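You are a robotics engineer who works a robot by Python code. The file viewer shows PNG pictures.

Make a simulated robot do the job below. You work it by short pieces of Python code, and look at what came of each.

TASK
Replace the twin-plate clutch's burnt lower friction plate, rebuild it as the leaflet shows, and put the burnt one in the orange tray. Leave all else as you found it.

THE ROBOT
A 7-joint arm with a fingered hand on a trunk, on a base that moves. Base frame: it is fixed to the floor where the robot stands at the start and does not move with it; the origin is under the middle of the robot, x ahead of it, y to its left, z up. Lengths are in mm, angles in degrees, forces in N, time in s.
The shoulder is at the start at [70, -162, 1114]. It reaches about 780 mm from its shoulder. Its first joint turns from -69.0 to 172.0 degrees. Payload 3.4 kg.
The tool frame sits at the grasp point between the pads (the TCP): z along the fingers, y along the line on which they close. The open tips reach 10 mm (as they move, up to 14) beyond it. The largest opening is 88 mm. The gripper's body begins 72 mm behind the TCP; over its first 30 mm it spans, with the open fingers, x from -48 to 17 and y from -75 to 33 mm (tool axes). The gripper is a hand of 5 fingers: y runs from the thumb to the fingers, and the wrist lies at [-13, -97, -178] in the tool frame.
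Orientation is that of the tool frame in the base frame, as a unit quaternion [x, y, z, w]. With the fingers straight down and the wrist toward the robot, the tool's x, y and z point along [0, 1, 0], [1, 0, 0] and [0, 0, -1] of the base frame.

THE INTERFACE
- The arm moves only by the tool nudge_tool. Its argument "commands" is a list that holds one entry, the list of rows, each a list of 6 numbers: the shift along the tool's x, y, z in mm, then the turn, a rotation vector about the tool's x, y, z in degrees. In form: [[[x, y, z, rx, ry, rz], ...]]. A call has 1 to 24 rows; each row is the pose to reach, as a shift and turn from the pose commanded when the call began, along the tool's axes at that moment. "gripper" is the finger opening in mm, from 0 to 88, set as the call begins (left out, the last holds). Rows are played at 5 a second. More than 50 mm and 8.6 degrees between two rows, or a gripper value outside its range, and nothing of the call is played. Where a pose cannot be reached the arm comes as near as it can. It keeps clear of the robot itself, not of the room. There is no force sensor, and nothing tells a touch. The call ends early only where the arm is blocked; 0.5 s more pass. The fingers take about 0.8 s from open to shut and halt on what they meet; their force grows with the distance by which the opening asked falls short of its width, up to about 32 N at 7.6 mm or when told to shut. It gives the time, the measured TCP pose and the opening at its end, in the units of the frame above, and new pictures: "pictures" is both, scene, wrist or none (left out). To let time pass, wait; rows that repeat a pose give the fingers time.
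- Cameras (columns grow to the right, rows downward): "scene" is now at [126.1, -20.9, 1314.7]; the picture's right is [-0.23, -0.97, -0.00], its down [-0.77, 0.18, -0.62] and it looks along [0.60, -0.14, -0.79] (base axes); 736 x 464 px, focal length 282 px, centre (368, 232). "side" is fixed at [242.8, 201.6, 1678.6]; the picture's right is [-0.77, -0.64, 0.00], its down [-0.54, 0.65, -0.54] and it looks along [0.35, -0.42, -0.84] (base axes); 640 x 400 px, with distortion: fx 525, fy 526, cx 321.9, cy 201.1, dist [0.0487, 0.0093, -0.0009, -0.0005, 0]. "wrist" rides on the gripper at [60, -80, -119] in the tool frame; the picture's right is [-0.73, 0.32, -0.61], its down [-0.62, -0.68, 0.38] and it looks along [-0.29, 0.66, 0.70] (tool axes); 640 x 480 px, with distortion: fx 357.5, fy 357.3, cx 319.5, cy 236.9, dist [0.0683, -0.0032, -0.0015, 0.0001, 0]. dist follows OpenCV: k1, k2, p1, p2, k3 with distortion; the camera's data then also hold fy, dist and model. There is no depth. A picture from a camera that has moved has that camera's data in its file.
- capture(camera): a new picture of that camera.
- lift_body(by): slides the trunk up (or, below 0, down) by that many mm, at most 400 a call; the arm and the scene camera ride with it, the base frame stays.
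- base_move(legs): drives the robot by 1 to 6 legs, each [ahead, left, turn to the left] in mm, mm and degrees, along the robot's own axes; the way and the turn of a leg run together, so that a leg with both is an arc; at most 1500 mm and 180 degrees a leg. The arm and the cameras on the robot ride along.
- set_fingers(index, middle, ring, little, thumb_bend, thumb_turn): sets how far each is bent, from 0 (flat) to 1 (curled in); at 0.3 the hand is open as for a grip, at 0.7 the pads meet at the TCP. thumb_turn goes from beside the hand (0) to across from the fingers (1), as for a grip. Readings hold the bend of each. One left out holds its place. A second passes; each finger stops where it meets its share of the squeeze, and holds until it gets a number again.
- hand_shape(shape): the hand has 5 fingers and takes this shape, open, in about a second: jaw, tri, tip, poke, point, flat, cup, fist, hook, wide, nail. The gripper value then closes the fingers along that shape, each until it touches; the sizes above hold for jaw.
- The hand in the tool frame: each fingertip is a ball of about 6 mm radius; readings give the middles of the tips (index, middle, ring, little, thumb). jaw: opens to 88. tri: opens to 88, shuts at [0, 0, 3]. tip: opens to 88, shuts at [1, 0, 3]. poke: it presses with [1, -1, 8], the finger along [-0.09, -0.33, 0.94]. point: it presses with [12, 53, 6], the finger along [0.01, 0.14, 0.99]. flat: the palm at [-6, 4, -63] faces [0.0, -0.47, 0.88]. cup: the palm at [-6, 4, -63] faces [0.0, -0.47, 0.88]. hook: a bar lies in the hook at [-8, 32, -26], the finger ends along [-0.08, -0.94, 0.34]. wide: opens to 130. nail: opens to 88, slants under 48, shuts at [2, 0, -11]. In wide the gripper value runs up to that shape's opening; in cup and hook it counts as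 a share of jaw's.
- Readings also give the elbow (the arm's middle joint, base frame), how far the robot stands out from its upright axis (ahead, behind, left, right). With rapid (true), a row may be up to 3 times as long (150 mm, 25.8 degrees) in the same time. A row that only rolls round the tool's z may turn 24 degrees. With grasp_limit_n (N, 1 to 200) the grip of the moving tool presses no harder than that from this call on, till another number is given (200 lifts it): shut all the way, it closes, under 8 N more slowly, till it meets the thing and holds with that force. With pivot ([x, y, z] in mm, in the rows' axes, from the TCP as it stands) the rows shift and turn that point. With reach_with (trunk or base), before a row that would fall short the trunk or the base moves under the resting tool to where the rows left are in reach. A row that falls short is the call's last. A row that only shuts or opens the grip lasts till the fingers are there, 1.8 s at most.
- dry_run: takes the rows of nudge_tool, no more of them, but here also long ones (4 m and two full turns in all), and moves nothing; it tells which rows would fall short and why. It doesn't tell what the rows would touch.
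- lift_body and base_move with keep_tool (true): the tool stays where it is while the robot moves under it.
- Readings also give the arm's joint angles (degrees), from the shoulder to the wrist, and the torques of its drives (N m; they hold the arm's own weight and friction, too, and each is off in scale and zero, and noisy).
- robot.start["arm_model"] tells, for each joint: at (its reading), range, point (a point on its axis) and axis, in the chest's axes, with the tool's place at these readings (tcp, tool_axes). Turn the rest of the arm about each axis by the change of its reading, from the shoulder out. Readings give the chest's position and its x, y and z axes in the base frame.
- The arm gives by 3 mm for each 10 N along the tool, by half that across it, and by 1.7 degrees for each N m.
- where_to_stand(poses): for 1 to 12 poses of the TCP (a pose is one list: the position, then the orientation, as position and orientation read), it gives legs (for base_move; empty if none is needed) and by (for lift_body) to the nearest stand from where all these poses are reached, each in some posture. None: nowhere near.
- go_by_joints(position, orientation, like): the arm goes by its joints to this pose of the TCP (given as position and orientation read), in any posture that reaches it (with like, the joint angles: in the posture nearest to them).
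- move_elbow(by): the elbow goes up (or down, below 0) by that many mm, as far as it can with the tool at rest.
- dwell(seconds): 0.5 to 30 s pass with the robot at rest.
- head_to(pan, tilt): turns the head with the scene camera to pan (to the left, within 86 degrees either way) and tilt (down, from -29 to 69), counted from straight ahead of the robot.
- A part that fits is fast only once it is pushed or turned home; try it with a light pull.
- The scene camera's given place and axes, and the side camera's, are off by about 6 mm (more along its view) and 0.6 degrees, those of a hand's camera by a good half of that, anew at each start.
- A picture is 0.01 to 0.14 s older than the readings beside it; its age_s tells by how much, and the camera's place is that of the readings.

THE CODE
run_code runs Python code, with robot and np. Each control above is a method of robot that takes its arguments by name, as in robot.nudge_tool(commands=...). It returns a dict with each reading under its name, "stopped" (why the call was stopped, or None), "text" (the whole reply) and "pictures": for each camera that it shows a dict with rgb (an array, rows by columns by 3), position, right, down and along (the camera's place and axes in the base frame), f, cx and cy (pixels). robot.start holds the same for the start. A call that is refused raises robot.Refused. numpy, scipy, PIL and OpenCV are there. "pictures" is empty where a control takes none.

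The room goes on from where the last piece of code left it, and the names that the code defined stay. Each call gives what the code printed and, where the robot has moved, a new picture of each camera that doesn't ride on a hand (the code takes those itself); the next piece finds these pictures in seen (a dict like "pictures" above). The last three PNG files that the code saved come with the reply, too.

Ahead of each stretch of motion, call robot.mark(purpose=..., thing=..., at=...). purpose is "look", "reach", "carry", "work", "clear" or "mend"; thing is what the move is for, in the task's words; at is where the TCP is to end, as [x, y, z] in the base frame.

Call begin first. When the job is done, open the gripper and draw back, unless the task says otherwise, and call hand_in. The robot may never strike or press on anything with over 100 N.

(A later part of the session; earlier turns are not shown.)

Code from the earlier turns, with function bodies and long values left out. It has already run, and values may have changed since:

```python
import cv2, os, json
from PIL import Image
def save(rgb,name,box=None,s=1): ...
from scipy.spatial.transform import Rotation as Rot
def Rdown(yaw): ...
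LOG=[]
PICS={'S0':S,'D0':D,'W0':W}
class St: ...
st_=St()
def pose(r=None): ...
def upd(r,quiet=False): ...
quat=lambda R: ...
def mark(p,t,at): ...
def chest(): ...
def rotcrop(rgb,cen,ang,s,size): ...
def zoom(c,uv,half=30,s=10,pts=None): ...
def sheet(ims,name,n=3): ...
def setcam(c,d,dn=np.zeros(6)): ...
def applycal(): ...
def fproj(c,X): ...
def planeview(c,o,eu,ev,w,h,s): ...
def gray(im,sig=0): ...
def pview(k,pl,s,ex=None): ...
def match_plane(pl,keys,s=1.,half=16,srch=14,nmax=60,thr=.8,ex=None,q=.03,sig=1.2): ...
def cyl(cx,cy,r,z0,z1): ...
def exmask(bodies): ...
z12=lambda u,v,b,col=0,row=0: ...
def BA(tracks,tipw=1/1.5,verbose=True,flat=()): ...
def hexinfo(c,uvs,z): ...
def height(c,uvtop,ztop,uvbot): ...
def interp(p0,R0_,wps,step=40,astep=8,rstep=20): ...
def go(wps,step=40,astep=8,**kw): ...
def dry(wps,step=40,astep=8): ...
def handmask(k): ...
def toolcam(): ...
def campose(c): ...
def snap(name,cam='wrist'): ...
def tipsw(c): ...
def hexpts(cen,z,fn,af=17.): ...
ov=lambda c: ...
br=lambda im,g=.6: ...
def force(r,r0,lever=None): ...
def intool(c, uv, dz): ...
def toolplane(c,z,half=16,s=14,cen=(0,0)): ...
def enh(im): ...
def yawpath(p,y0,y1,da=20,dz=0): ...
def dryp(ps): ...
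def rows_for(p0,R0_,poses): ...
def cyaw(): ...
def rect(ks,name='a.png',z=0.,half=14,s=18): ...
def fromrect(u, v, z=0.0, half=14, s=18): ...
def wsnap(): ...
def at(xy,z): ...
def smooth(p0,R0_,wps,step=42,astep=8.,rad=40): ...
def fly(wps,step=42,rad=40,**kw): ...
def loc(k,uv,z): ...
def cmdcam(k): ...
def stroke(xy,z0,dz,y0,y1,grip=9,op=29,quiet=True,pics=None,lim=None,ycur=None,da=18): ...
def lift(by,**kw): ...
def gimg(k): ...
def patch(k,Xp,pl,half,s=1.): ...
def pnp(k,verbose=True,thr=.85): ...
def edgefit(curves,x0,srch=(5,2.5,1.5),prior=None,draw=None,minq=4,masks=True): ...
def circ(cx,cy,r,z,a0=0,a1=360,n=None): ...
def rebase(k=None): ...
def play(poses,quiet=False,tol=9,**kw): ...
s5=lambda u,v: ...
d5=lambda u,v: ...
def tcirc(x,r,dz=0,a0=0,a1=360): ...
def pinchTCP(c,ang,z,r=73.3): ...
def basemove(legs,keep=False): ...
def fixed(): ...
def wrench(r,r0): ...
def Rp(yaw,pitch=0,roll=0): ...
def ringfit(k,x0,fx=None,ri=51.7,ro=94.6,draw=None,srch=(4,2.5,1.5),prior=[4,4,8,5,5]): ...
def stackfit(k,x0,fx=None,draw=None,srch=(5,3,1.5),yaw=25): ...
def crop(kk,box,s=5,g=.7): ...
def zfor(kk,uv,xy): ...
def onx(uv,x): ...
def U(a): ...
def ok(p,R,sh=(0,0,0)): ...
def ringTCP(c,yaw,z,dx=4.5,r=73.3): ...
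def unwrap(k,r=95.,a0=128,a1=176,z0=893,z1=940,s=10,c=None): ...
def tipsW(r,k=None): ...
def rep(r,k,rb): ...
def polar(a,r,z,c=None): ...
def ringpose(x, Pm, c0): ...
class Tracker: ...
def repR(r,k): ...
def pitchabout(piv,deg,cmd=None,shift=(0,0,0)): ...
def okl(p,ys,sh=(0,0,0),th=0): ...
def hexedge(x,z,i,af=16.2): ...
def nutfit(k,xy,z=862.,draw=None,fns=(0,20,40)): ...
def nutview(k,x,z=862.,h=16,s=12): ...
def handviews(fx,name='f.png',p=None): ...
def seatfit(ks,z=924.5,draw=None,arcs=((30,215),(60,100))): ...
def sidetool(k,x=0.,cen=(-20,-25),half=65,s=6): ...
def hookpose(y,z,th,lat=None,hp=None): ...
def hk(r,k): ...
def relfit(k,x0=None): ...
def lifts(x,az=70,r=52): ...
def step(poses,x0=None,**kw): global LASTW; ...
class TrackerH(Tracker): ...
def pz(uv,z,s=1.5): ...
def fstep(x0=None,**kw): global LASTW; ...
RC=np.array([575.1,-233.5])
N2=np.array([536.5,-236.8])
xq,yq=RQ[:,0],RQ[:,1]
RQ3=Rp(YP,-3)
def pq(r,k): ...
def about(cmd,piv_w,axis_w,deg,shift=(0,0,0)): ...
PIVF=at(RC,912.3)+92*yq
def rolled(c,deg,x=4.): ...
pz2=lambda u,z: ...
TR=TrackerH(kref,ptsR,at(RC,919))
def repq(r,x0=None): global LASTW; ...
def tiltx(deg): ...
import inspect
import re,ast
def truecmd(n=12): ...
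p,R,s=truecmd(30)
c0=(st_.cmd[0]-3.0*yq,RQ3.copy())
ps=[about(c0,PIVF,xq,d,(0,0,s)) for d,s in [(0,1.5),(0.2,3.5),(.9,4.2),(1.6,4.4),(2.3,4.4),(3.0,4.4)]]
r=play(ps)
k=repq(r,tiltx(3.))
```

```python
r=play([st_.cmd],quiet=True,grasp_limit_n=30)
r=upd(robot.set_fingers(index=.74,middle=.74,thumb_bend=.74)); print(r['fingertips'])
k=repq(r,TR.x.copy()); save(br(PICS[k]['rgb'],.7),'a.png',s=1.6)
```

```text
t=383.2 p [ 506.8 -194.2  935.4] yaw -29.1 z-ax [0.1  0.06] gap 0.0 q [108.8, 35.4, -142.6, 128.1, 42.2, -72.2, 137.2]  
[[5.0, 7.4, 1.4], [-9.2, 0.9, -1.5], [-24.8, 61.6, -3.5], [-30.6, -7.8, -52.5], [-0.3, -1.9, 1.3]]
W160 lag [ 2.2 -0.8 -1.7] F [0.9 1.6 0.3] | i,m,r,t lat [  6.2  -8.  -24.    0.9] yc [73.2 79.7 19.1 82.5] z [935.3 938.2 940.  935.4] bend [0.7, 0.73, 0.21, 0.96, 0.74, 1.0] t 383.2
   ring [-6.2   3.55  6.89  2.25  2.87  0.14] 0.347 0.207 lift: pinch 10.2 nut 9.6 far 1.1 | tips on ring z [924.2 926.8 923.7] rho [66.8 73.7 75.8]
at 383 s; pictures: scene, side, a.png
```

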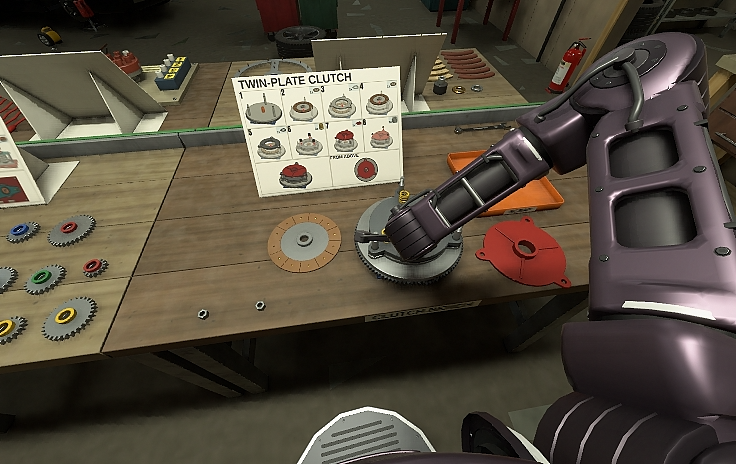

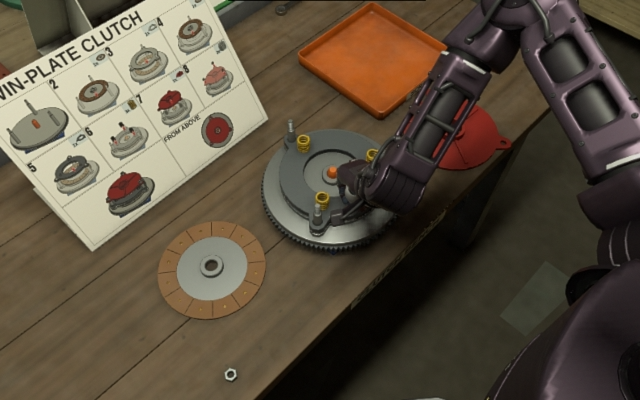

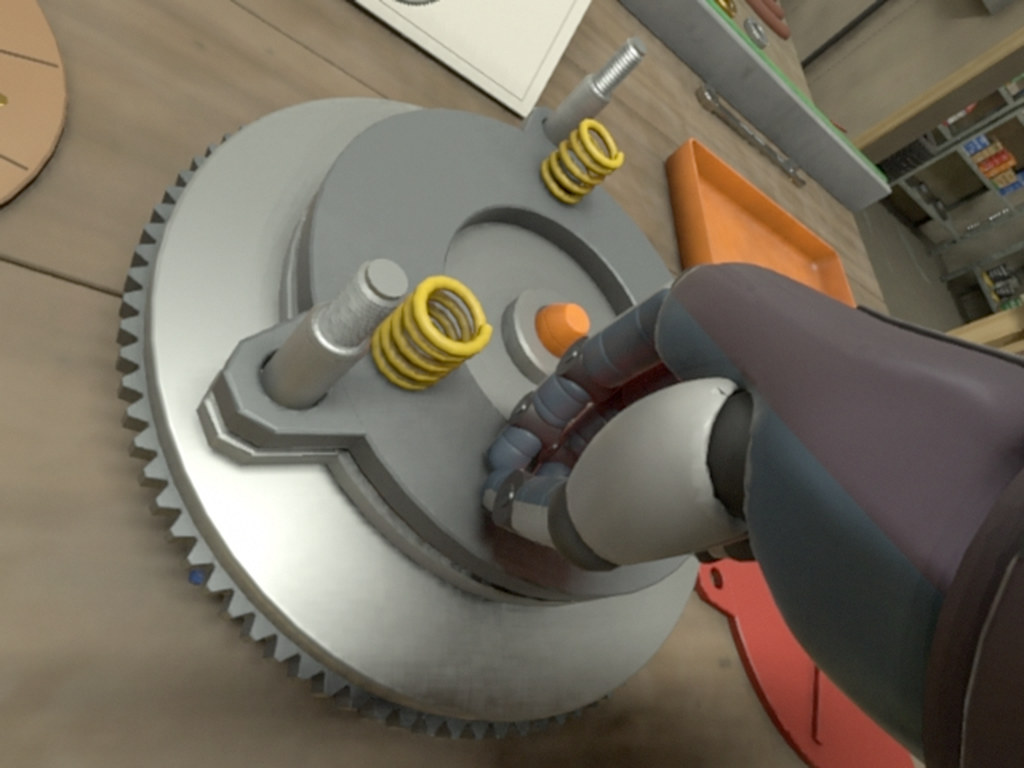

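```python
k=repq(st_.r,np.zeros(6))
seen_=set()
for L in LOG:
    if L.get('shape')=='fingers':
        key=tuple(L['bend'])
        if key in seen_: continue
        seen_.add(key); print(L['time'],L['bend'],L['fingertips'])
def sideplane(k,x,y0=-70,y1=70,z0=-70,z1=20,s=6):
    c=PICS[k]; p,R=campose(c); Y,Z=np.meshgrid(np.arange(y0,y1,1/s),np.arange(z0,z1,1/s))
    P=np.stack([np.full_like(Y,x),Y,Z],-1)@R.T+p; uv=fproj(c,P).astype('f4')
    im=br(cv2.remap(c['rgb'],uv[...,0],uv[...,1],cv2.INTER_CUBIC),.6).copy()
    for y in range(y0,y1,10):
        for z in range(z0,z1,10): cv2.circle(im,((y-y0)*s,(z-z0)*s),1,(0,255,0),-1)
    cv2.drawMarker(im,(-y0*s,-z0*s),(255,255,0),0,12,1); cv2.putText(im,k,(5,20),0,.7,(255,255,0),2); return im
sheet([sideplane(kk,0.) for kk in ['W155','W156','W158','W159']],'a.png',2)
```

```text
W161 lag [ 2.2 -0.8 -1.7] F [0.9 1.6 0.3] | i,m,r,t lat [  6.2  -8.  -24.    0.9] yc [73.2 79.7 19.1 82.5] z [935.3 938.2 940.  935.4] bend [0.7, 0.73, 0.21, 0.96, 0.74, 1.0] t 383.2
   ring [-1.29  0.81  0.93  0.19  0.14 -0.4 ] 0.082 0.205 lift: pinch 1.1 nut 1.1 far 0.6 | tips on ring z [934.1 937.  934.2] rho [72.  78.7 81. ]
16.2 [0.66, 0.45, 0.95, 0.96, 0.57, 1.0] [[7.0, 13.2, 0.8], [-9.1, 32.1, 2.6], [-21.0, -5.8, -46.6], [-31.2, -6.5, -52.0], [-0.5, -20.6, 1.3]]
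237.3 [0.32, 0.33, 0.95, 0.96, 0.32, 0.99] [[5.6, 47.4, 2.7], [-8.9, 45.6, 4.1], [-21.4, -6.1, -46.2], [-30.7, -7.3, -51.1], [-2.2, -43.5, 2.7]]
238.6 [0.33, 0.36, 0.95, 0.96, 0.38, 0.98] [[3.9, 44.6, 3.5], [-8.5, 42.8, 3.6], [-21.4, -6.1, -46.2], [-30.7, -7.3, -51.1], [1.1, -44.2, 2.5]]
239.3 [0.33, 0.38, 0.95, 0.96, 0.38, 0.98] [[3.9, 44.6, 3.5], [-10.1, 42.3, 2.2], [-21.4, -6.1, -46.2], [-30.7, -7.3, -51.1], [1.1, -44.2, 2.5]]
240.3 [0.31, 0.33, 0.95, 0.96, 0.34, 0.98] [[5.9, 49.2, 3.3], [-10.5, 46.6, 3.4], [-21.4, -6.1, -46.2], [-30.7, -7.3, -51.1], [-1.8, -42.7, 2.0]]
241.9 [0.26, 0.26, 0.95, 0.96, 0.24, 0.95] [[5.6, 53.9, 0.5], [-9.2, 56.2, 2.3], [-21.4, -6.1, -46.2], [-30.7, -7.3, -51.1], [5.0, -54.1, -0.5]]
268.7 [0.33, 0.33, 0.95, 0.96, 0.32, 1.0] [[5.3, 48.5, 2.3], [-6.3, 47.3, 3.3], [-21.5, -6.3, -46.8], [-30.5, -6.6, -51.9], [-4.4, -43.6, 3.0]]
269.4 [0.33, 0.32, 0.95, 0.96, 0.32, 1.0] [[5.0, 48.8, 1.3], [-6.2, 47.2, 4.0], [-21.5, -6.3, -46.8], [-30.5, -6.6, -51.9], [-4.1, -41.9, 2.5]]
270.3 [0.33, 0.31, 0.95, 0.96, 0.32, 1.0] [[4.2, 49.0, 0.9], [-5.6, 47.8, 3.3], [-21.5, -6.3, -46.8], [-30.5, -6.6, -51.9], [-4.1, -41.9, 2.5]]
272.3 [0.32, 0.31, 0.95, 0.96, 0.32, 1.0] [[4.2, 49.0, 0.9], [-5.6, 47.8, 3.3], [-21.5, -6.3, -46.8], [-30.5, -6.6, -51.9], [-6.3, -41.9, 3.4]]
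322.3 [0.72, 0.91, 0.95, 0.96, 0.34, 1.0] [[3.6, 3.9, -0.4], [-8.2, -3.2, -35.7], [-20.9, -4.1, -46.7], [-31.0, -5.9, -52.1], [-5.8, -49.7, 0.7]]
323.3 [0.76, 0.83, 0.95, 0.96, 0.16, 1.0] [[4.3, -5.9, -5.3], [-7.7, -7.6, -20.7], [-20.9, -4.1, -46.7], [-31.0, -5.9, -52.1], [-5.9, -59.9, -4.9]]
324.2 [0.74, 0.75, 0.95, 0.96, 0.12, 1.0] [[3.9, -2.1, -2.6], [-9.9, -2.0, -4.3], [-20.9, -4.1, -46.7], [-31.0, -5.9, -52.1], [-6.0, -61.7, -4.0]]
325.1 [0.66, 0.67, 0.95, 0.96, 0.0, 1.0] [[5.3, 9.7, 2.9], [-9.3, 8.6, 2.8], [-20.9, -4.1, -46.7], [-31.0, -5.9, -52.1], [-6.4, -64.8, -7.3]]
328.3 [0.64, 0.66, 0.95, 0.96, 0.0, 1.0] [[5.2, 12.3, 2.9], [-8.2, 10.7, 4.0], [-20.9, -4.1, -46.7], [-31.0, -5.9, -52.1], [-6.4, -64.8, -7.3]]
329.9 [0.63, 0.68, 0.95, 0.96, 0.0, 1.0] [[5.2, 12.3, 2.9], [-12.6, 9.2, 2.0], [-20.9, -4.1, -46.7], [-31.0, -5.9, -52.1], [-6.4, -64.8, -7.3]]
330.9 [0.56, 0.59, 0.95, 0.96, 0.0, 1.0] [[4.9, 20.8, 4.2], [-10.4, 18.5, 2.7], [-20.9, -4.1, -46.7], [-31.0, -5.9, -52.1], [-6.4, -64.8, -7.3]]
333.1 [0.69, 0.71, 0.95, 0.96, 0.03, 1.0] [[5.9, 7.8, 3.1], [-10.2, 4.4, 0.0], [-20.9, -4.1, -46.7], [-31.0, -5.9, -52.1], [-7.1, -65.4, -7.0]]
334.8 [0.67, 0.71, 0.95, 0.96, 0.0, 1.0] [[6.0, 9.2, 3.4], [-10.1, 6.2, 1.2], [-20.9, -4.1, -46.7], [-31.0, -5.9, -52.1], [-6.9, -62.8, -5.7]]
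335.5 [0.7, 0.72, 0.95, 0.96, 0.0, 1.0] [[4.4, 6.8, 1.2], [-8.2, 4.5, -0.2], [-20.9, -4.1, -46.7], [-31.0, -5.9, -52.1], [-6.4, -64.6, -5.9]]
336.9 [0.59, 0.61, 0.95, 0.96, 0.0, 1.0] [[5.3, 17.7, 3.6], [-9.7, 15.5, 2.5], [-20.9, -4.1, -46.7], [-31.0, -5.9, -52.1], [-6.4, -64.6, -5.9]]
338.8 [0.6, 0.61, 0.95, 0.96, 0.0, 1.0] [[5.5, 18.1, 3.0], [-10.1, 16.0, 3.5], [-20.9, -4.1, -46.7], [-31.0, -5.9, -52.1], [-6.4, -64.6, -5.9]]
339.9 [0.61, 0.63, 0.95, 0.96, 0.0, 1.0] [[7.0, 13.0, 4.9], [-9.0, 11.5, 5.6], [-20.9, -4.1, -46.7], [-31.0, -5.9, -52.1], [-6.2, -64.3, -5.8]]
341.1 [0.58, 0.61, 0.95, 0.96, 0.0, 1.0] [[6.0, 15.0, 6.5], [-9.1, 12.9, 7.4], [-20.9, -4.1, -46.7], [-31.0, -5.9, -52.1], [-6.2, -64.3, -5.8]]
342.3 [0.54, 0.57, 0.95, 0.96, 0.0, 1.0] [[7.5, 18.9, 5.9], [-8.8, 15.6, 8.6], [-20.9, -4.1, -46.7], [-31.0, -5.9, -52.1], [-7.0, -64.7, -5.4]]
343.3 [0.62, 0.65, 0.95, 0.96, 0.0, 1.0] [[6.0, 10.7, 4.5], [-8.9, 9.3, 5.1], [-20.9, -4.1, -46.7], [-31.0, -5.9, -52.1], [-6.7, -63.8, -5.7]]
344.5 [0.55, 0.55, 0.95, 0.96, 0.04, 1.0] [[4.8, 22.3, 3.8], [-8.3, 22.3, 3.2], [-20.9, -4.1, -46.7], [-31.0, -5.9, -52.1], [-6.3, -60.3, -4.1]]
367.0 [0.43, 0.74, 0.78, 0.96, 0.42, 1.0] [[4.8, 36.3, 4.0], [-8.2, 11.0, -15.4], [-22.2, 4.6, -21.8], [-30.6, -7.8, -52.5], [-2.8, -37.0, 1.9]]
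368.6 [0.43, 0.47, 0.49, 0.96, 0.44, 1.0] [[4.8, 36.3, 4.0], [-9.1, 31.3, 0.4], [-22.4, 31.4, -4.3], [-30.6, -7.8, -52.5], [-2.8, -37.0, 1.9]]
369.9 [0.43, 0.43, 0.26, 0.96, 0.44, 1.0] [[4.8, 36.3, 4.0], [-8.8, 36.8, 3.1], [-24.3, 54.4, -2.6], [-30.6, -7.8, -52.5], [-2.8, -37.0, 1.9]]
371.2 [0.43, 0.43, 0.21, 0.96, 0.44, 1.0] [[4.8, 36.3, 4.0], [-8.8, 36.8, 3.1], [-24.8, 61.6, -3.5], [-30.6, -7.8, -52.5], [-2.8, -37.0, 1.9]]
377.8 [0.48, 0.49, 0.21, 0.96, 0.65, 1.0] [[8.1, 28.3, 6.1], [-9.5, 27.7, 3.5], [-24.8, 61.6, -3.5], [-30.6, -7.8, -52.5], [0.2, -20.9, 4.9]]
378.1 [0.48, 0.48, 0.21, 0.96, 0.66, 1.0] [[8.1, 28.3, 6.1], [-9.5, 27.7, 3.5], [-24.8, 61.6, -3.5], [-30.6, -7.8, -52.5], [-1.4, -21.2, 4.4]]
381.2 [0.46, 0.47, 0.21, 0.96, 0.67, 1.0] [[8.4, 30.4, 6.2], [-8.9, 31.2, 4.1], [-24.8, 61.6, -3.5], [-30.6, -7.8, -52.5], [-1.1, -19.6, 4.9]]
381.8 [0.53, 0.52, 0.21, 0.96, 0.64, 1.0] [[7.8, 22.6, 5.5], [-9.0, 24.4, 3.1], [-24.8, 61.6, -3.5], [-30.6, -7.8, -52.5], [-1.6, -5.5, -0.7]]
383.2 [0.7, 0.73, 0.21, 0.96, 0.74, 1.0] [[5.0, 7.4, 1.4], [-9.2, 0.9, -1.5], [-24.8, 61.6, -3.5], [-30.6, -7.8, -52.5], [-0.3, -1.9, 1.3]]
at 383 s; pictures: a.png
```

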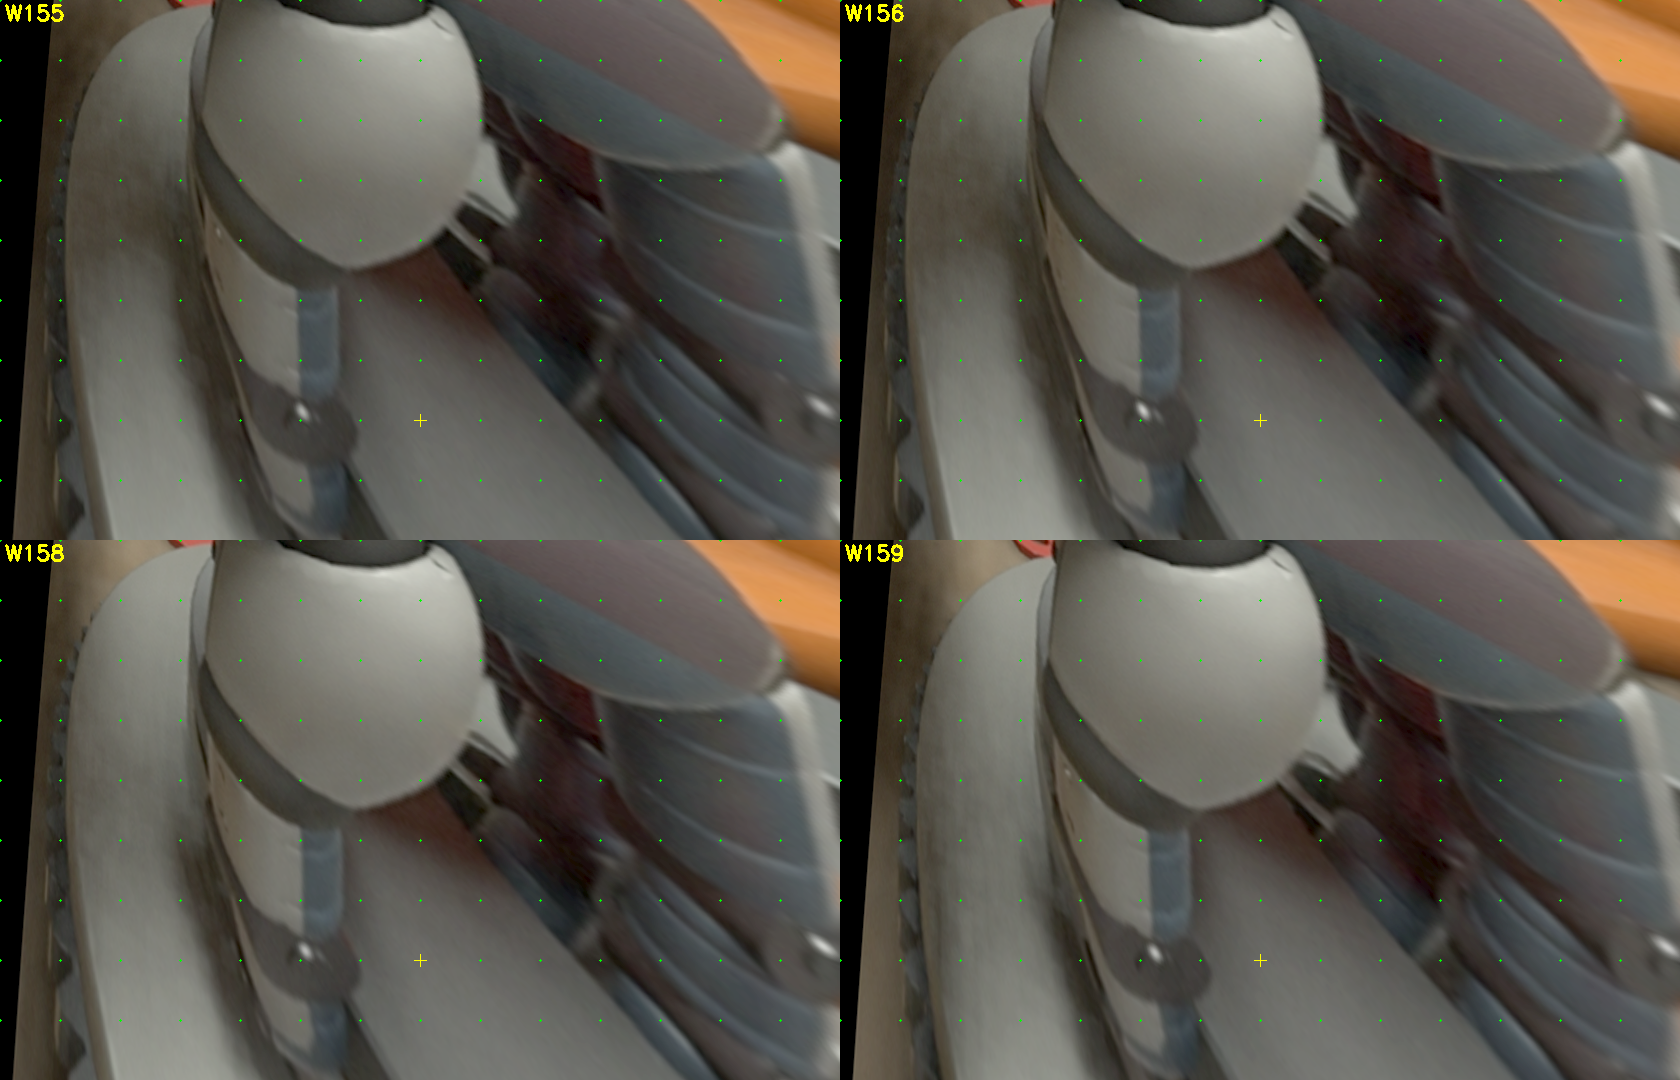

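```python
def Rq(yaw,pitch,roll): return Rdown(yaw)@Rot.from_euler('x',pitch,degrees=True).as_matrix()@Rot.from_euler('y',roll,degrees=True).as_matrix()
RG=Rq(-29,-9,28)
print(np.round((RG@np.array([[5,24,4],[-1,-25,1.5],[-24,57,-2],[-23,40,1]]).T).T@np.c_[xq,yq,[0,0,1]],1))
def place(tip_tool,R,lat,yc,z): return at(RC,z)+lat*xq-yc*yq-R@np.array(tip_tool,float)
OFF=np.array([2.2,-.8,-1.7])
PG=place((5,24,4),RG,6,49.5,919.8)
hi=(PG+OFF+[0,0,16],RG)
ps=smooth(*st_.cmd,[hi],42,rad=20); print(len(ps),dryp(ps)[:40])
cfin=about((PG+OFF,RG),PIVF,xq,7.3,(0,0,5)); print(dryp([(PG+OFF-[0,0,3],RG),cfin,rolled(cfin,6)])[:200])
```

```text
[[  6.3  23.9   2.6]
 [ -0.2 -24.4  -5.7]
 [-22.1  57.8  -0.5]
 [-19.8  41.3  -5.3]]
4 every row is in reach
fingertips at the 
every row is in reach
fingertips at the last pose, as now bent (base frame): [[523.0, -200.0, 942.0], [511.0, -208.0, 937.0], [557.0, -250.0, 932.0], [481.0, -244.0, 967.0], [513.0, -199.0, 940.0]]
at 383 s; pictures: scene, side
```

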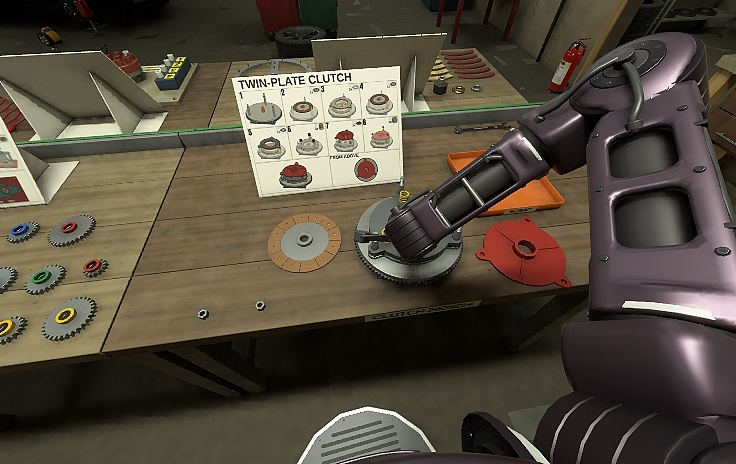

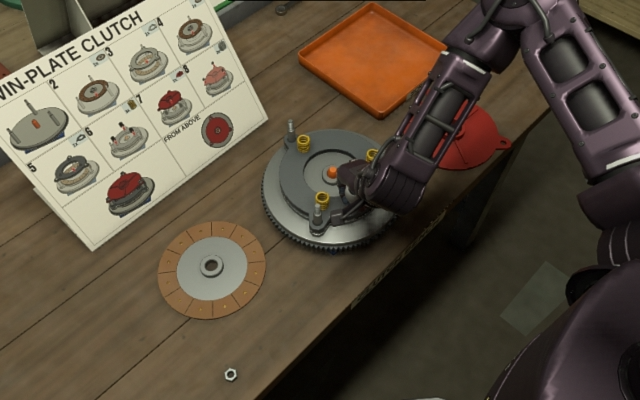

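```python
RG=Rq(-29,-9,31); PG=place((5,24,4),RG,6,49.5,919.8)
mark('mend','pressure ring',PG)
r=upd(robot.set_fingers(index=.46,middle=0.,ring=.05,little=.05,thumb_bend=.42),True); print(r['time'],r['bend'])
hi=(PG+OFF+[0,0,18],RG)
ps=smooth(*st_.cmd,[hi],42,rad=20)
print(r['fingertips'])
```

```text
384.5 [0.46, 0.23, 0.06, 0.72, 0.43, 1.0]
[[5.5, 33.1, 2.6], [-8.2, 59.5, 1.5], [-26.4, 77.5, -14.5], [-33.1, 12.2, -24.4], [-5.2, -36.5, 2.5]]
at 385 s; pictures: scene, side
```

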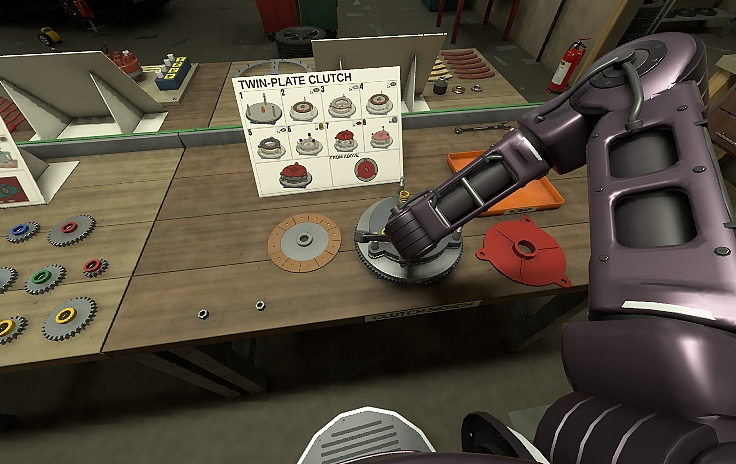

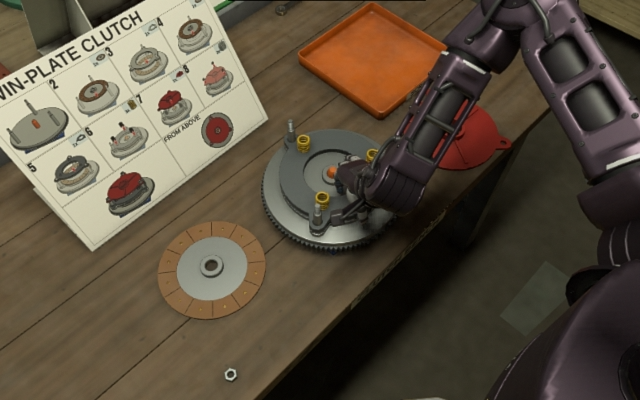

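```python
r=play(ps); r=upd(robot.dwell(seconds=.8),True); print(r['bend'],r['fingertips'])
k=wsnap(); pnp(k); pq(r,k); save(br(PICS[k]['rgb'],.7),'a.png',s=1.6)
```

```text
t=386.1 p [ 512.  -199.8  934.6] yaw -29.0 z-ax [20.79 22.31] gap 56.0 q [82.3, 63.3, -124.8, 132.8, -4.4, -65.1, 144.7]  
   err [-0.99 -0.75  1.41] [0.24 0.26 0.04]
[0.46, 0.0, 0.06, 0.08, 0.33, 1.0] [[5.5, 33.1, 2.6], [-9.7, 88.6, -16.6], [-26.4, 77.5, -14.5], [-43.3, 59.7, -27.3], [-5.2, -36.5, 2.5]]
W162 n 60 med 0.18 sg [0.32 0.35 0.21] tcp [ 512.16 -199.83  933.67] -cmd [-0.83 -0.78  0.48] rot [0.36 0.16 0.04]
W162 lag [ 0.8  0.8 -0.5] F [-4.4 -2.7  3.9] | i,m,r,t lat [  4.9 -17.9 -31.1  -4.2] yc [ 38.7 -14.9  -5.5 106.8] z [939.3 956.1 944.1 923.4] bend [0.46, 0.0, 0.06, 0.08, 0.33, 1.0] t 386.9
at 387 s; pictures: scene, side, a.png
```

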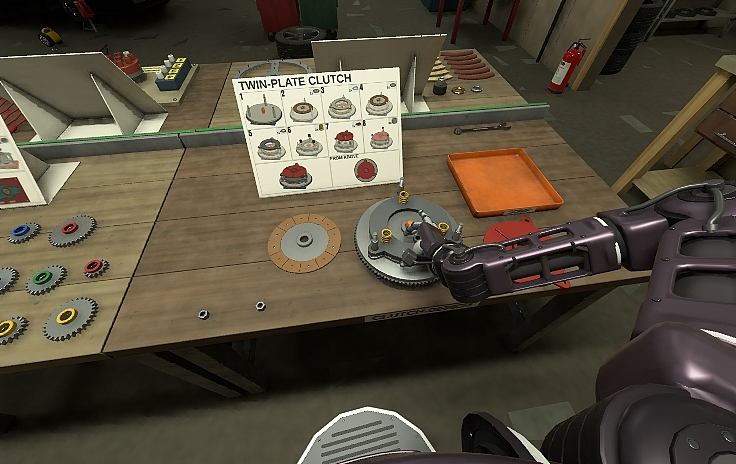

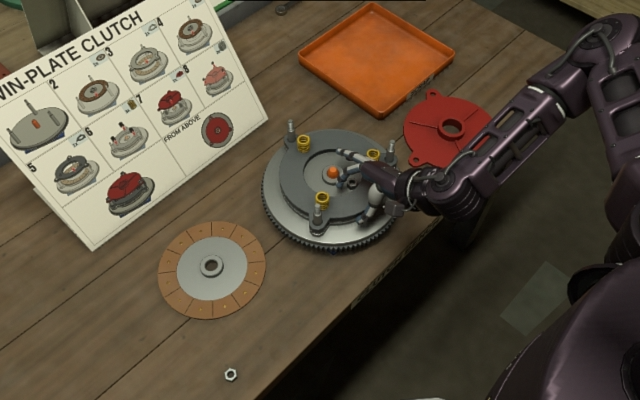

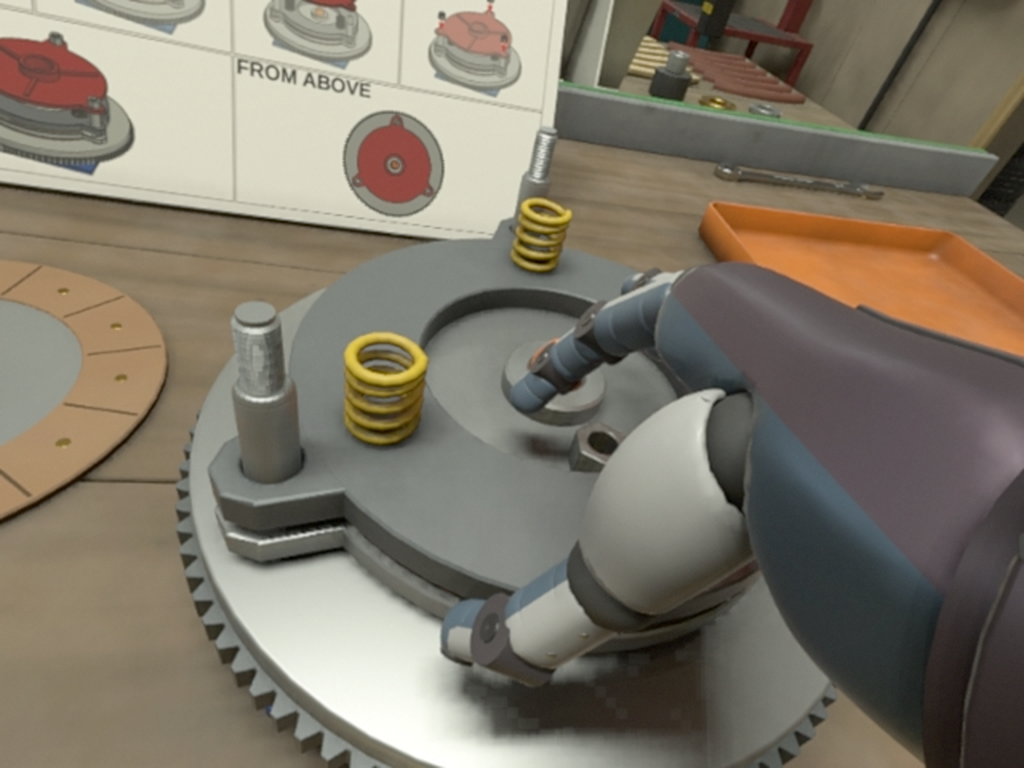

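```python
c=PICS[k]; T=tipsW(r,k); print(T)
u=fproj(c,T)
a=br(zoom(c,u[4]+[10,0],60,7,pts=u),.7); b=br(zoom(c,(360,255),60,7,pts=np.vstack([u,fproj(c,hexpts(N2,924.3,25))])),.7)
fx=fixed(); d=PICS[fx[1]]; e=br(zoom(d,fproj(d,pose()[0][None])[0],60,7,pts=fproj(d,T)),.7)
s_=PICS[fx[0]]; f=br(zoom(s_,fproj(s_,pose()[0][None])[0],42,10,pts=fproj(s_,T)),.7)
sheet([a,b,e,f],'a.png',2)
```

```text
[[ 543.6 -210.4  939.3]
 [ 579.4 -256.4  956.1]
 [ 564.8 -263.4  944.1]
 [ 538.9 -273.1  943.6]
 [ 479.7 -185.4  923.4]]
at 387 s; pictures: a.png
```

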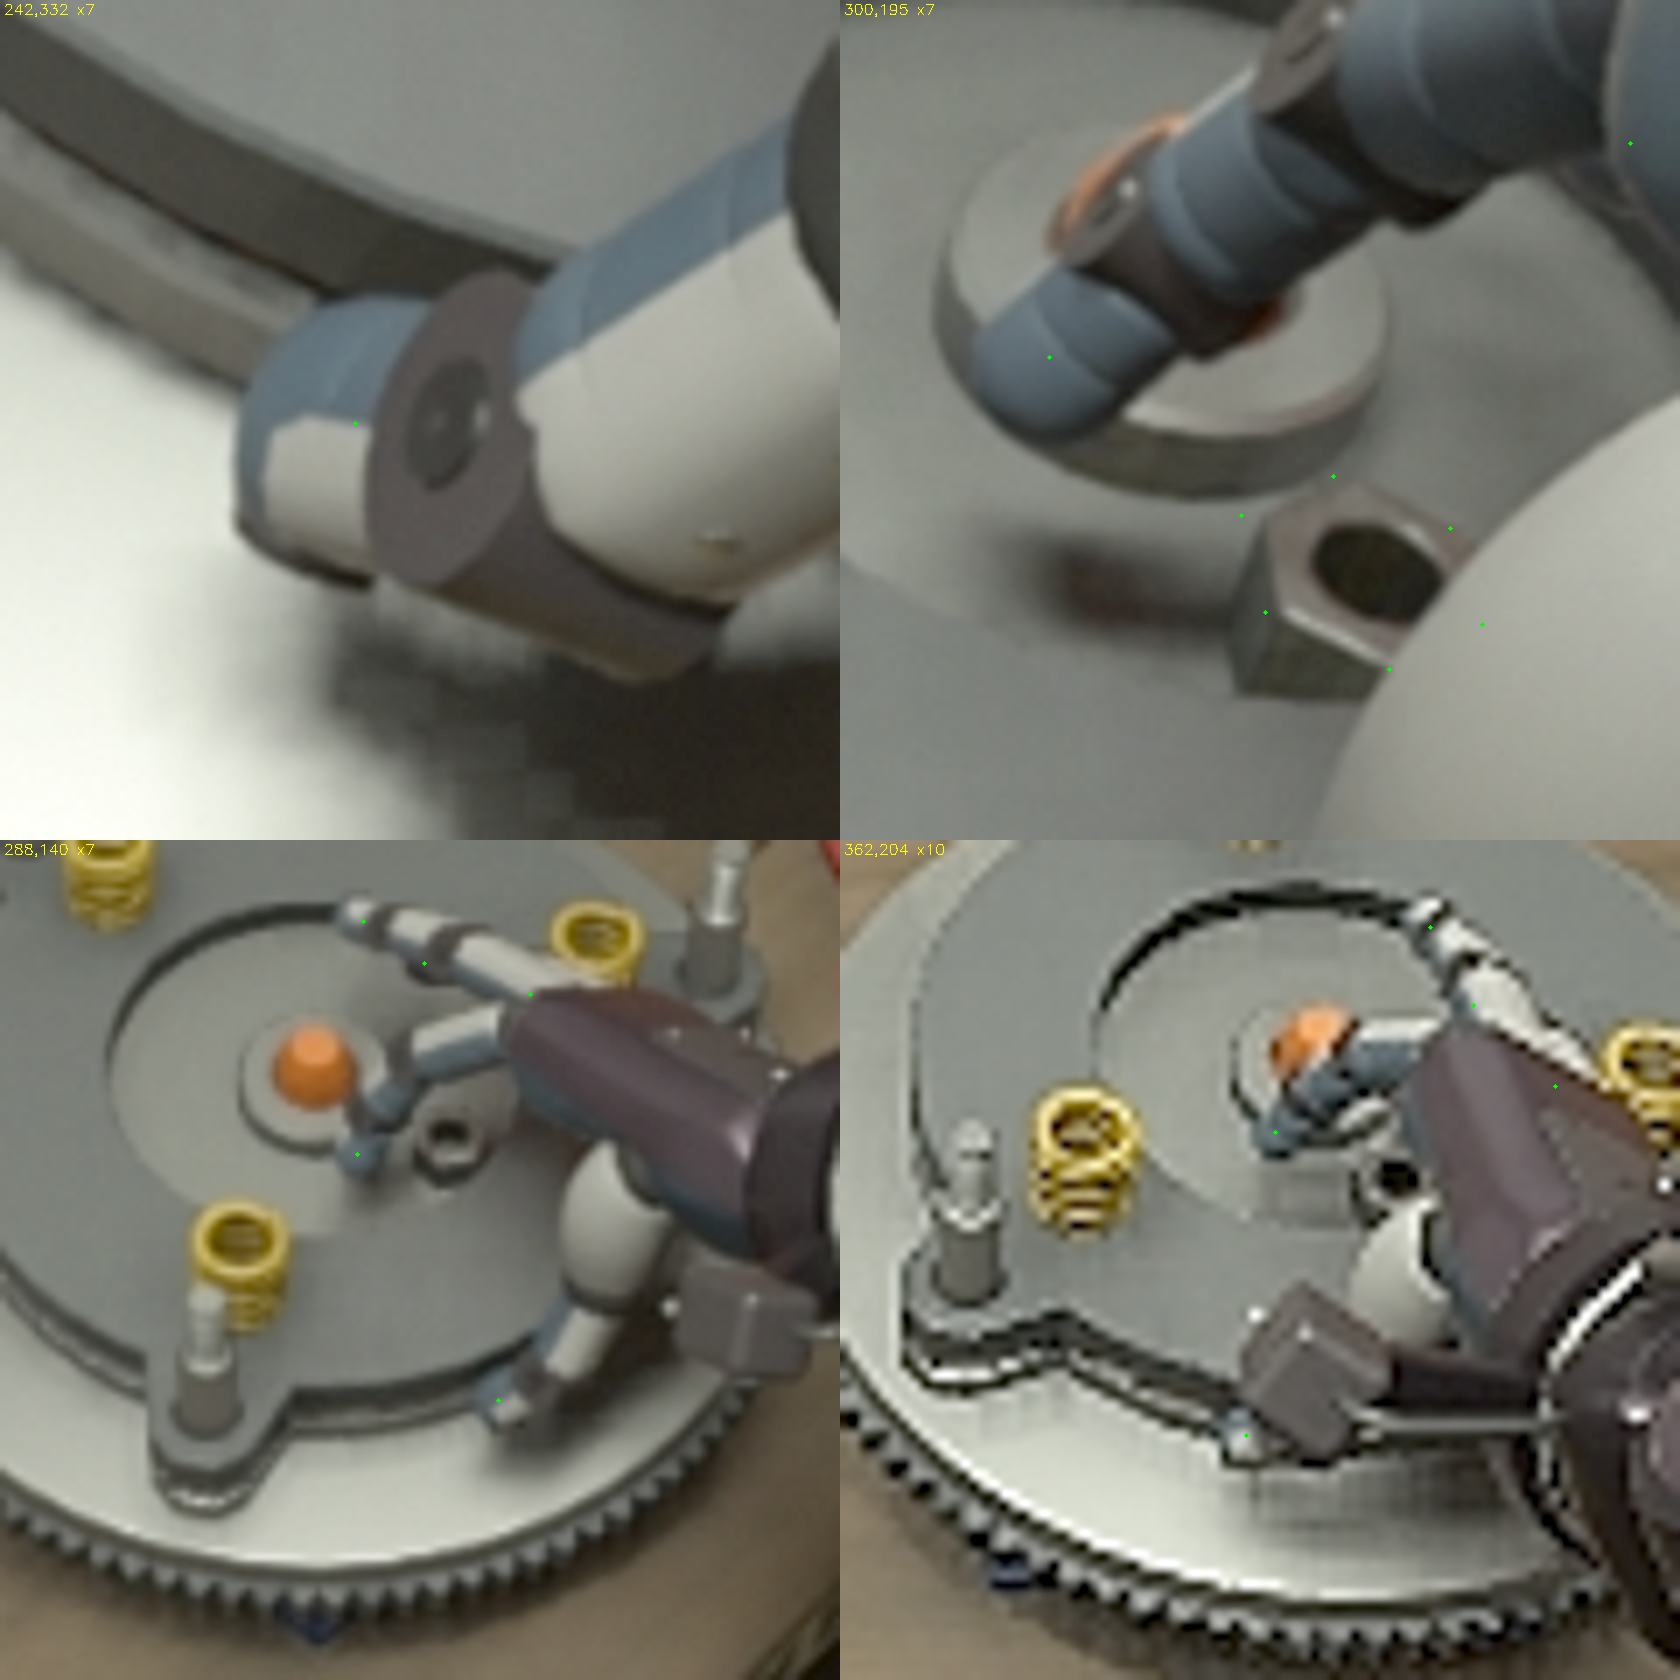

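```python
OFF=np.array([.8,.8,-.5])
RG=Rq(-29,-7.5,31); PG=place((5,24,4),RG,6,49.5,919.8)
r=upd(robot.set_fingers(index=.49,thumb_bend=.47),True); print(r['bend'],r['fingertips'])
r=go([(PG+OFF+[0,0,4],RG)],step=8,grasp_limit_n=20); rb=r
k=wsnap(); pnp(k); pq(r,k); print(r['fingertips'])
def viewq(r,k,name='a.png'):
    c=PICS[k]; T=tipsW(r,k); u=fproj(c,T)
    a=br(zoom(c,u[4]+[10,-10],60,7,pts=u),.7); b=br(zoom(c,(360,265),60,7,pts=u),.7)
    fx=fixed(); d=PICS[fx[1]]; pnp(fx[1],False); e=br(zoom(d,fproj(d,pose()[0][None])[0]+[0,-8],60,7,pts=fproj(d,T)),.7)
    f=np.array(Image.fromarray(br(c['rgb'],.7)).crop((80,0,560,480)).resize((840,840),Image.BICUBIC))
    sheet([a,b,e,f],name,2); return fx
fx=viewq(r,k)
```

```text
[0.49, 0.0, 0.06, 0.04, 0.33, 1.0] [[5.4, 29.4, 2.5], [-9.7, 88.6, -16.6], [-26.4, 77.5, -14.5], [-43.8, 61.7, -27.5], [-5.2, -36.5, 2.5]]
t=388.8 p [ 510.9 -198.8  921.5] yaw -28.9 z-ax [19.87 22.96] gap 58.0 q [77.3, 63.3, -121.0, 131.0, -4.8, -63.7, 143.9]  
   err [-0.63 -1.39  0.49] [ 0.23 -0.03  0.17]
W163 n 54 med 0.19 sg [0.33 0.35 0.22] tcp [ 511.2  -198.58  921.29] -cmd [-0.33 -1.16  0.27] rot [ 0.31 -0.08  0.1 ]
W163 lag [ 0.3  1.2 -0.3] F [0. 0. 0.] | i,m,r,t lat [  5.5 -17.2 -30.5  -4.4] yc [ 43.7 -13.9  -4.2 115. ] z [925.7 941.8 930.  910.3] bend [0.49, 0.0, 0.06, 0.04, 0.33, 1.0] t 388.8
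[[5.4, 29.4, 2.5], [-9.7, 88.6, -16.6], [-26.4, 77.5, -14.5], [-43.2, 61.6, -28.7], [-6.2, -43.2, 2.6]]
at 389 s; pictures: scene, side, a.png
```

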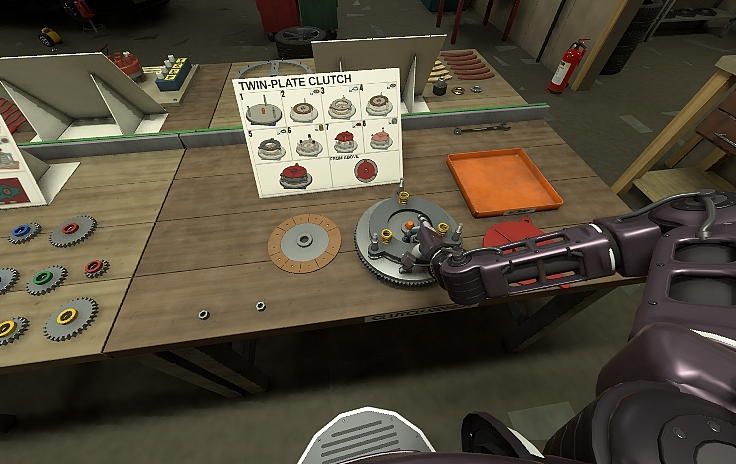

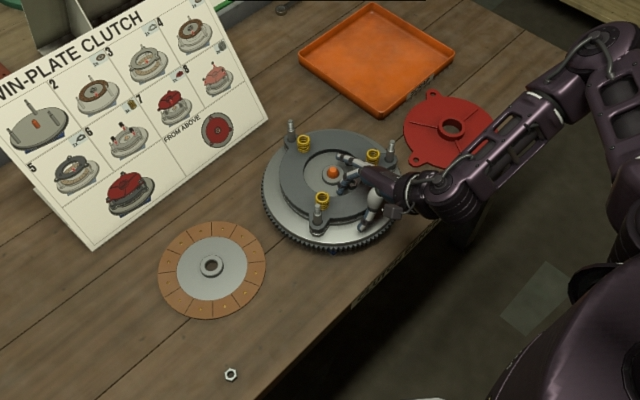

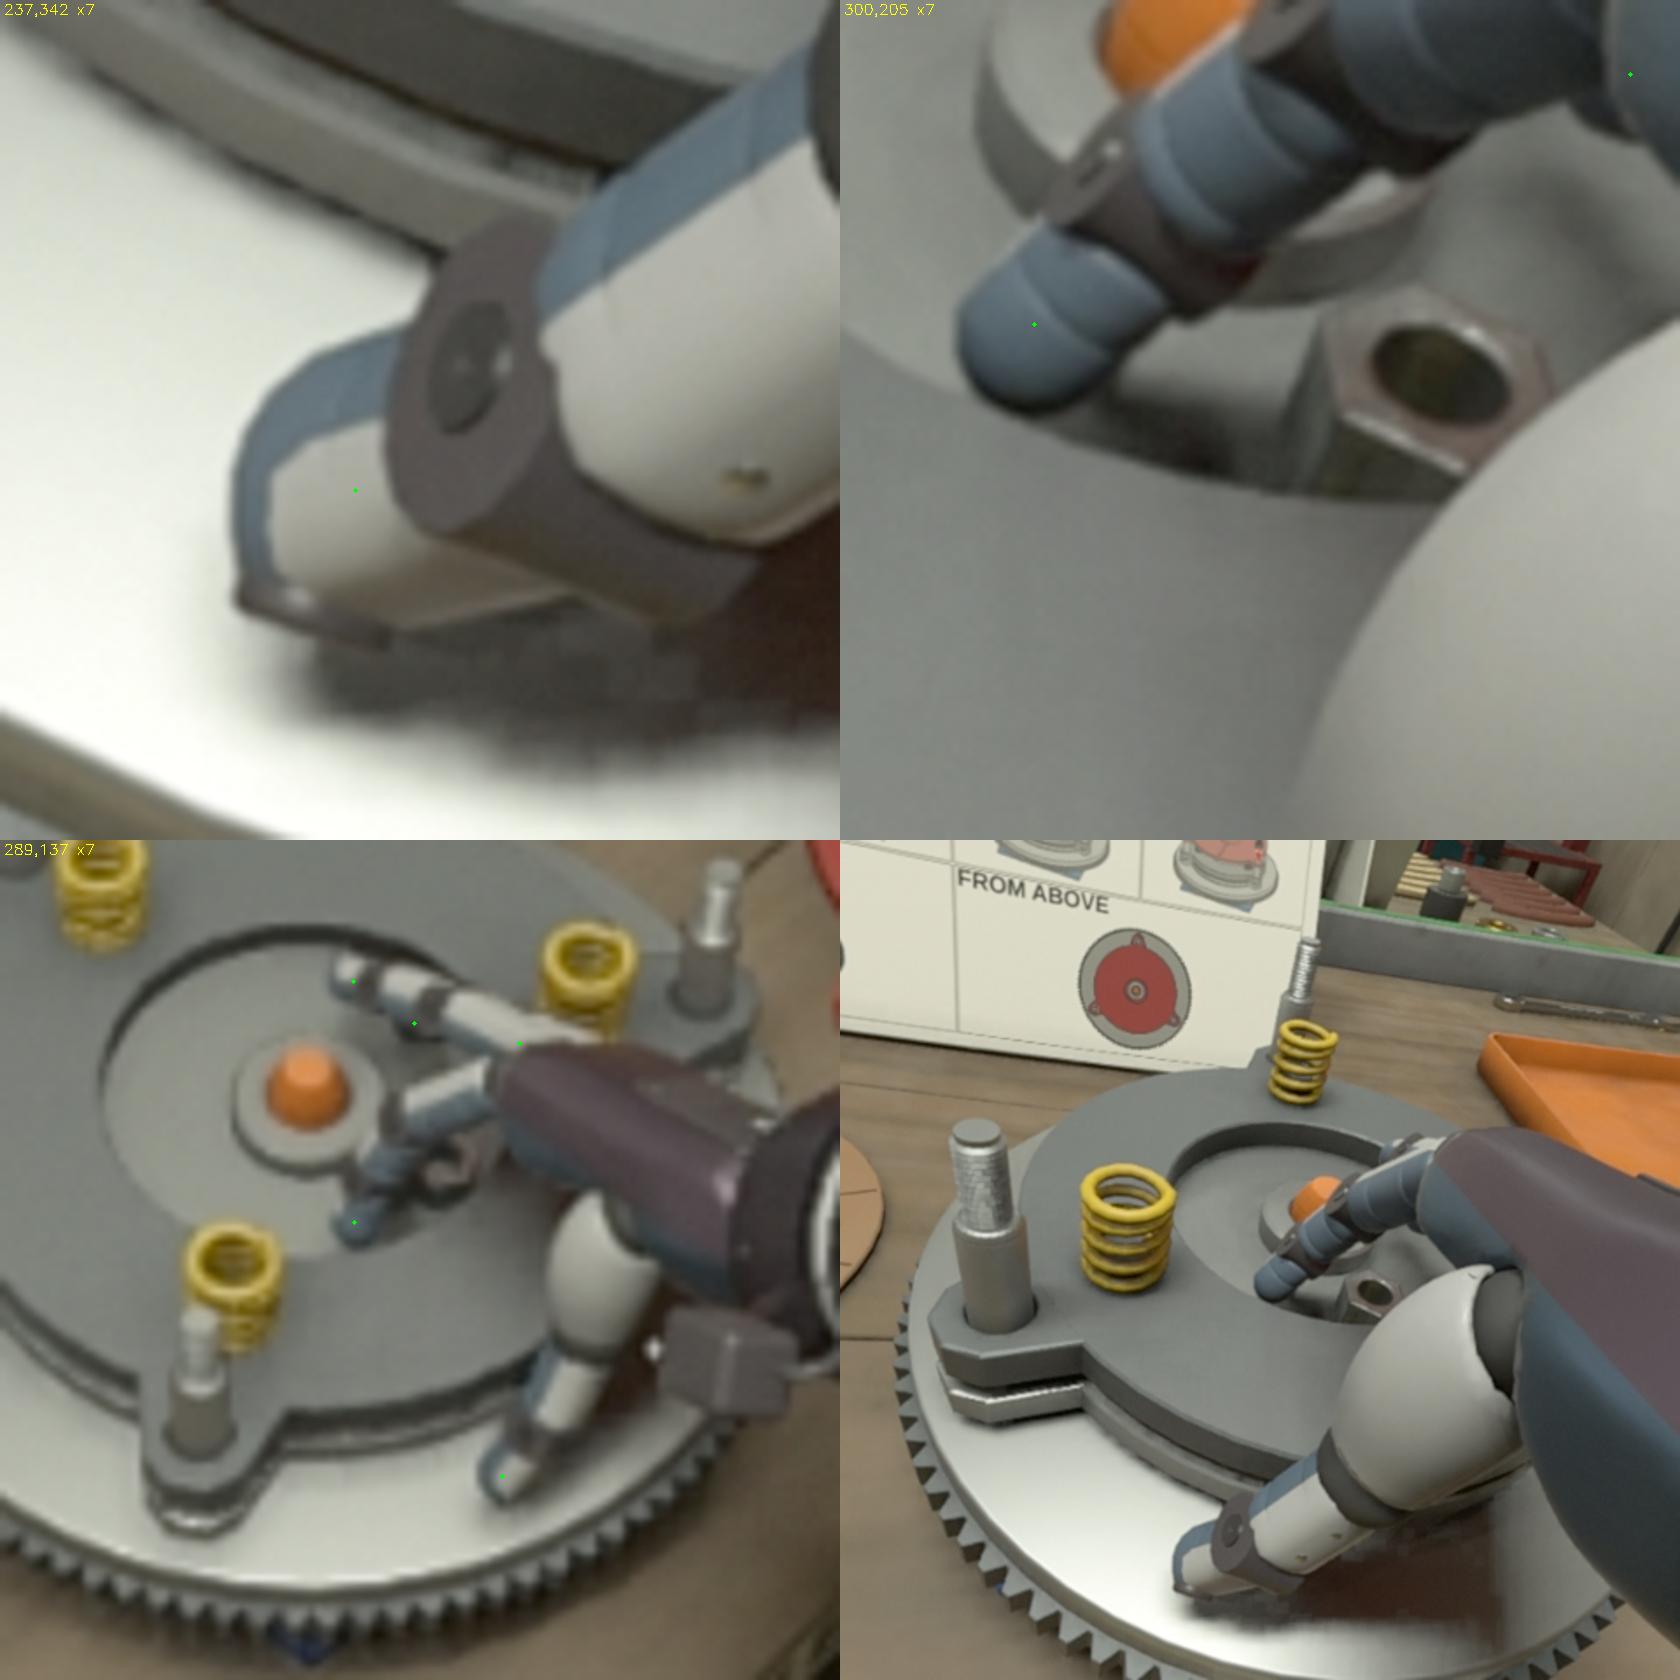

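```python
r=upd(robot.set_fingers(thumb_bend=.48),True); print(r['bend'],r['fingertips'])
r=go([(PG+OFF+[0,0,-2.5],RG)],step=3.5)
k=wsnap(); pnp(k); pq(r,k); print(r['fingertips']); fx=viewq(r,k)
```

```text
[0.49, 0.0, 0.06, 0.03, 0.1, 1.0] [[5.4, 29.4, 2.5], [-9.7, 88.6, -16.6], [-26.4, 77.5, -14.5], [-43.2, 61.6, -28.7], [-5.3, -42.4, 2.5]]
t=390.7 p [ 510.9 -197.8  915.5] yaw -29.0 z-ax [20.12 22.6 ] gap 57.6 q [72.8, 63.5, -116.8, 130.2, -5.6, -63.8, 142.3]  
   err [-0.63 -0.39  0.99] [-0.14 -0.26  0.05]
W164 n 48 med 0.31 sg [0.33 0.34 0.23] tcp [ 510.66 -198.05  915.89] -cmd [-0.87 -0.63  1.38] rot [ 0.02 -0.35  0.23]
W164 lag [ 0.9  0.6 -1.4] F [-1.   0.1 -3.3] | i,m,r,t lat [  5.8 -16.8 -30.1  -2.9] yc [ 44.5 -13.1  -3.5 115.2] z [920.5 937.  925.1 906.5] bend [0.49, 0.0, 0.06, 0.0, 0.33, 1.0] t 390.7
[[5.4, 29.4, 2.5], [-9.7, 88.6, -16.6], [-26.4, 77.5, -14.5], [-45.0, 65.5, -33.1], [-4.1, -42.6, 1.8]]
at 391 s; pictures: scene, side, a.png
```

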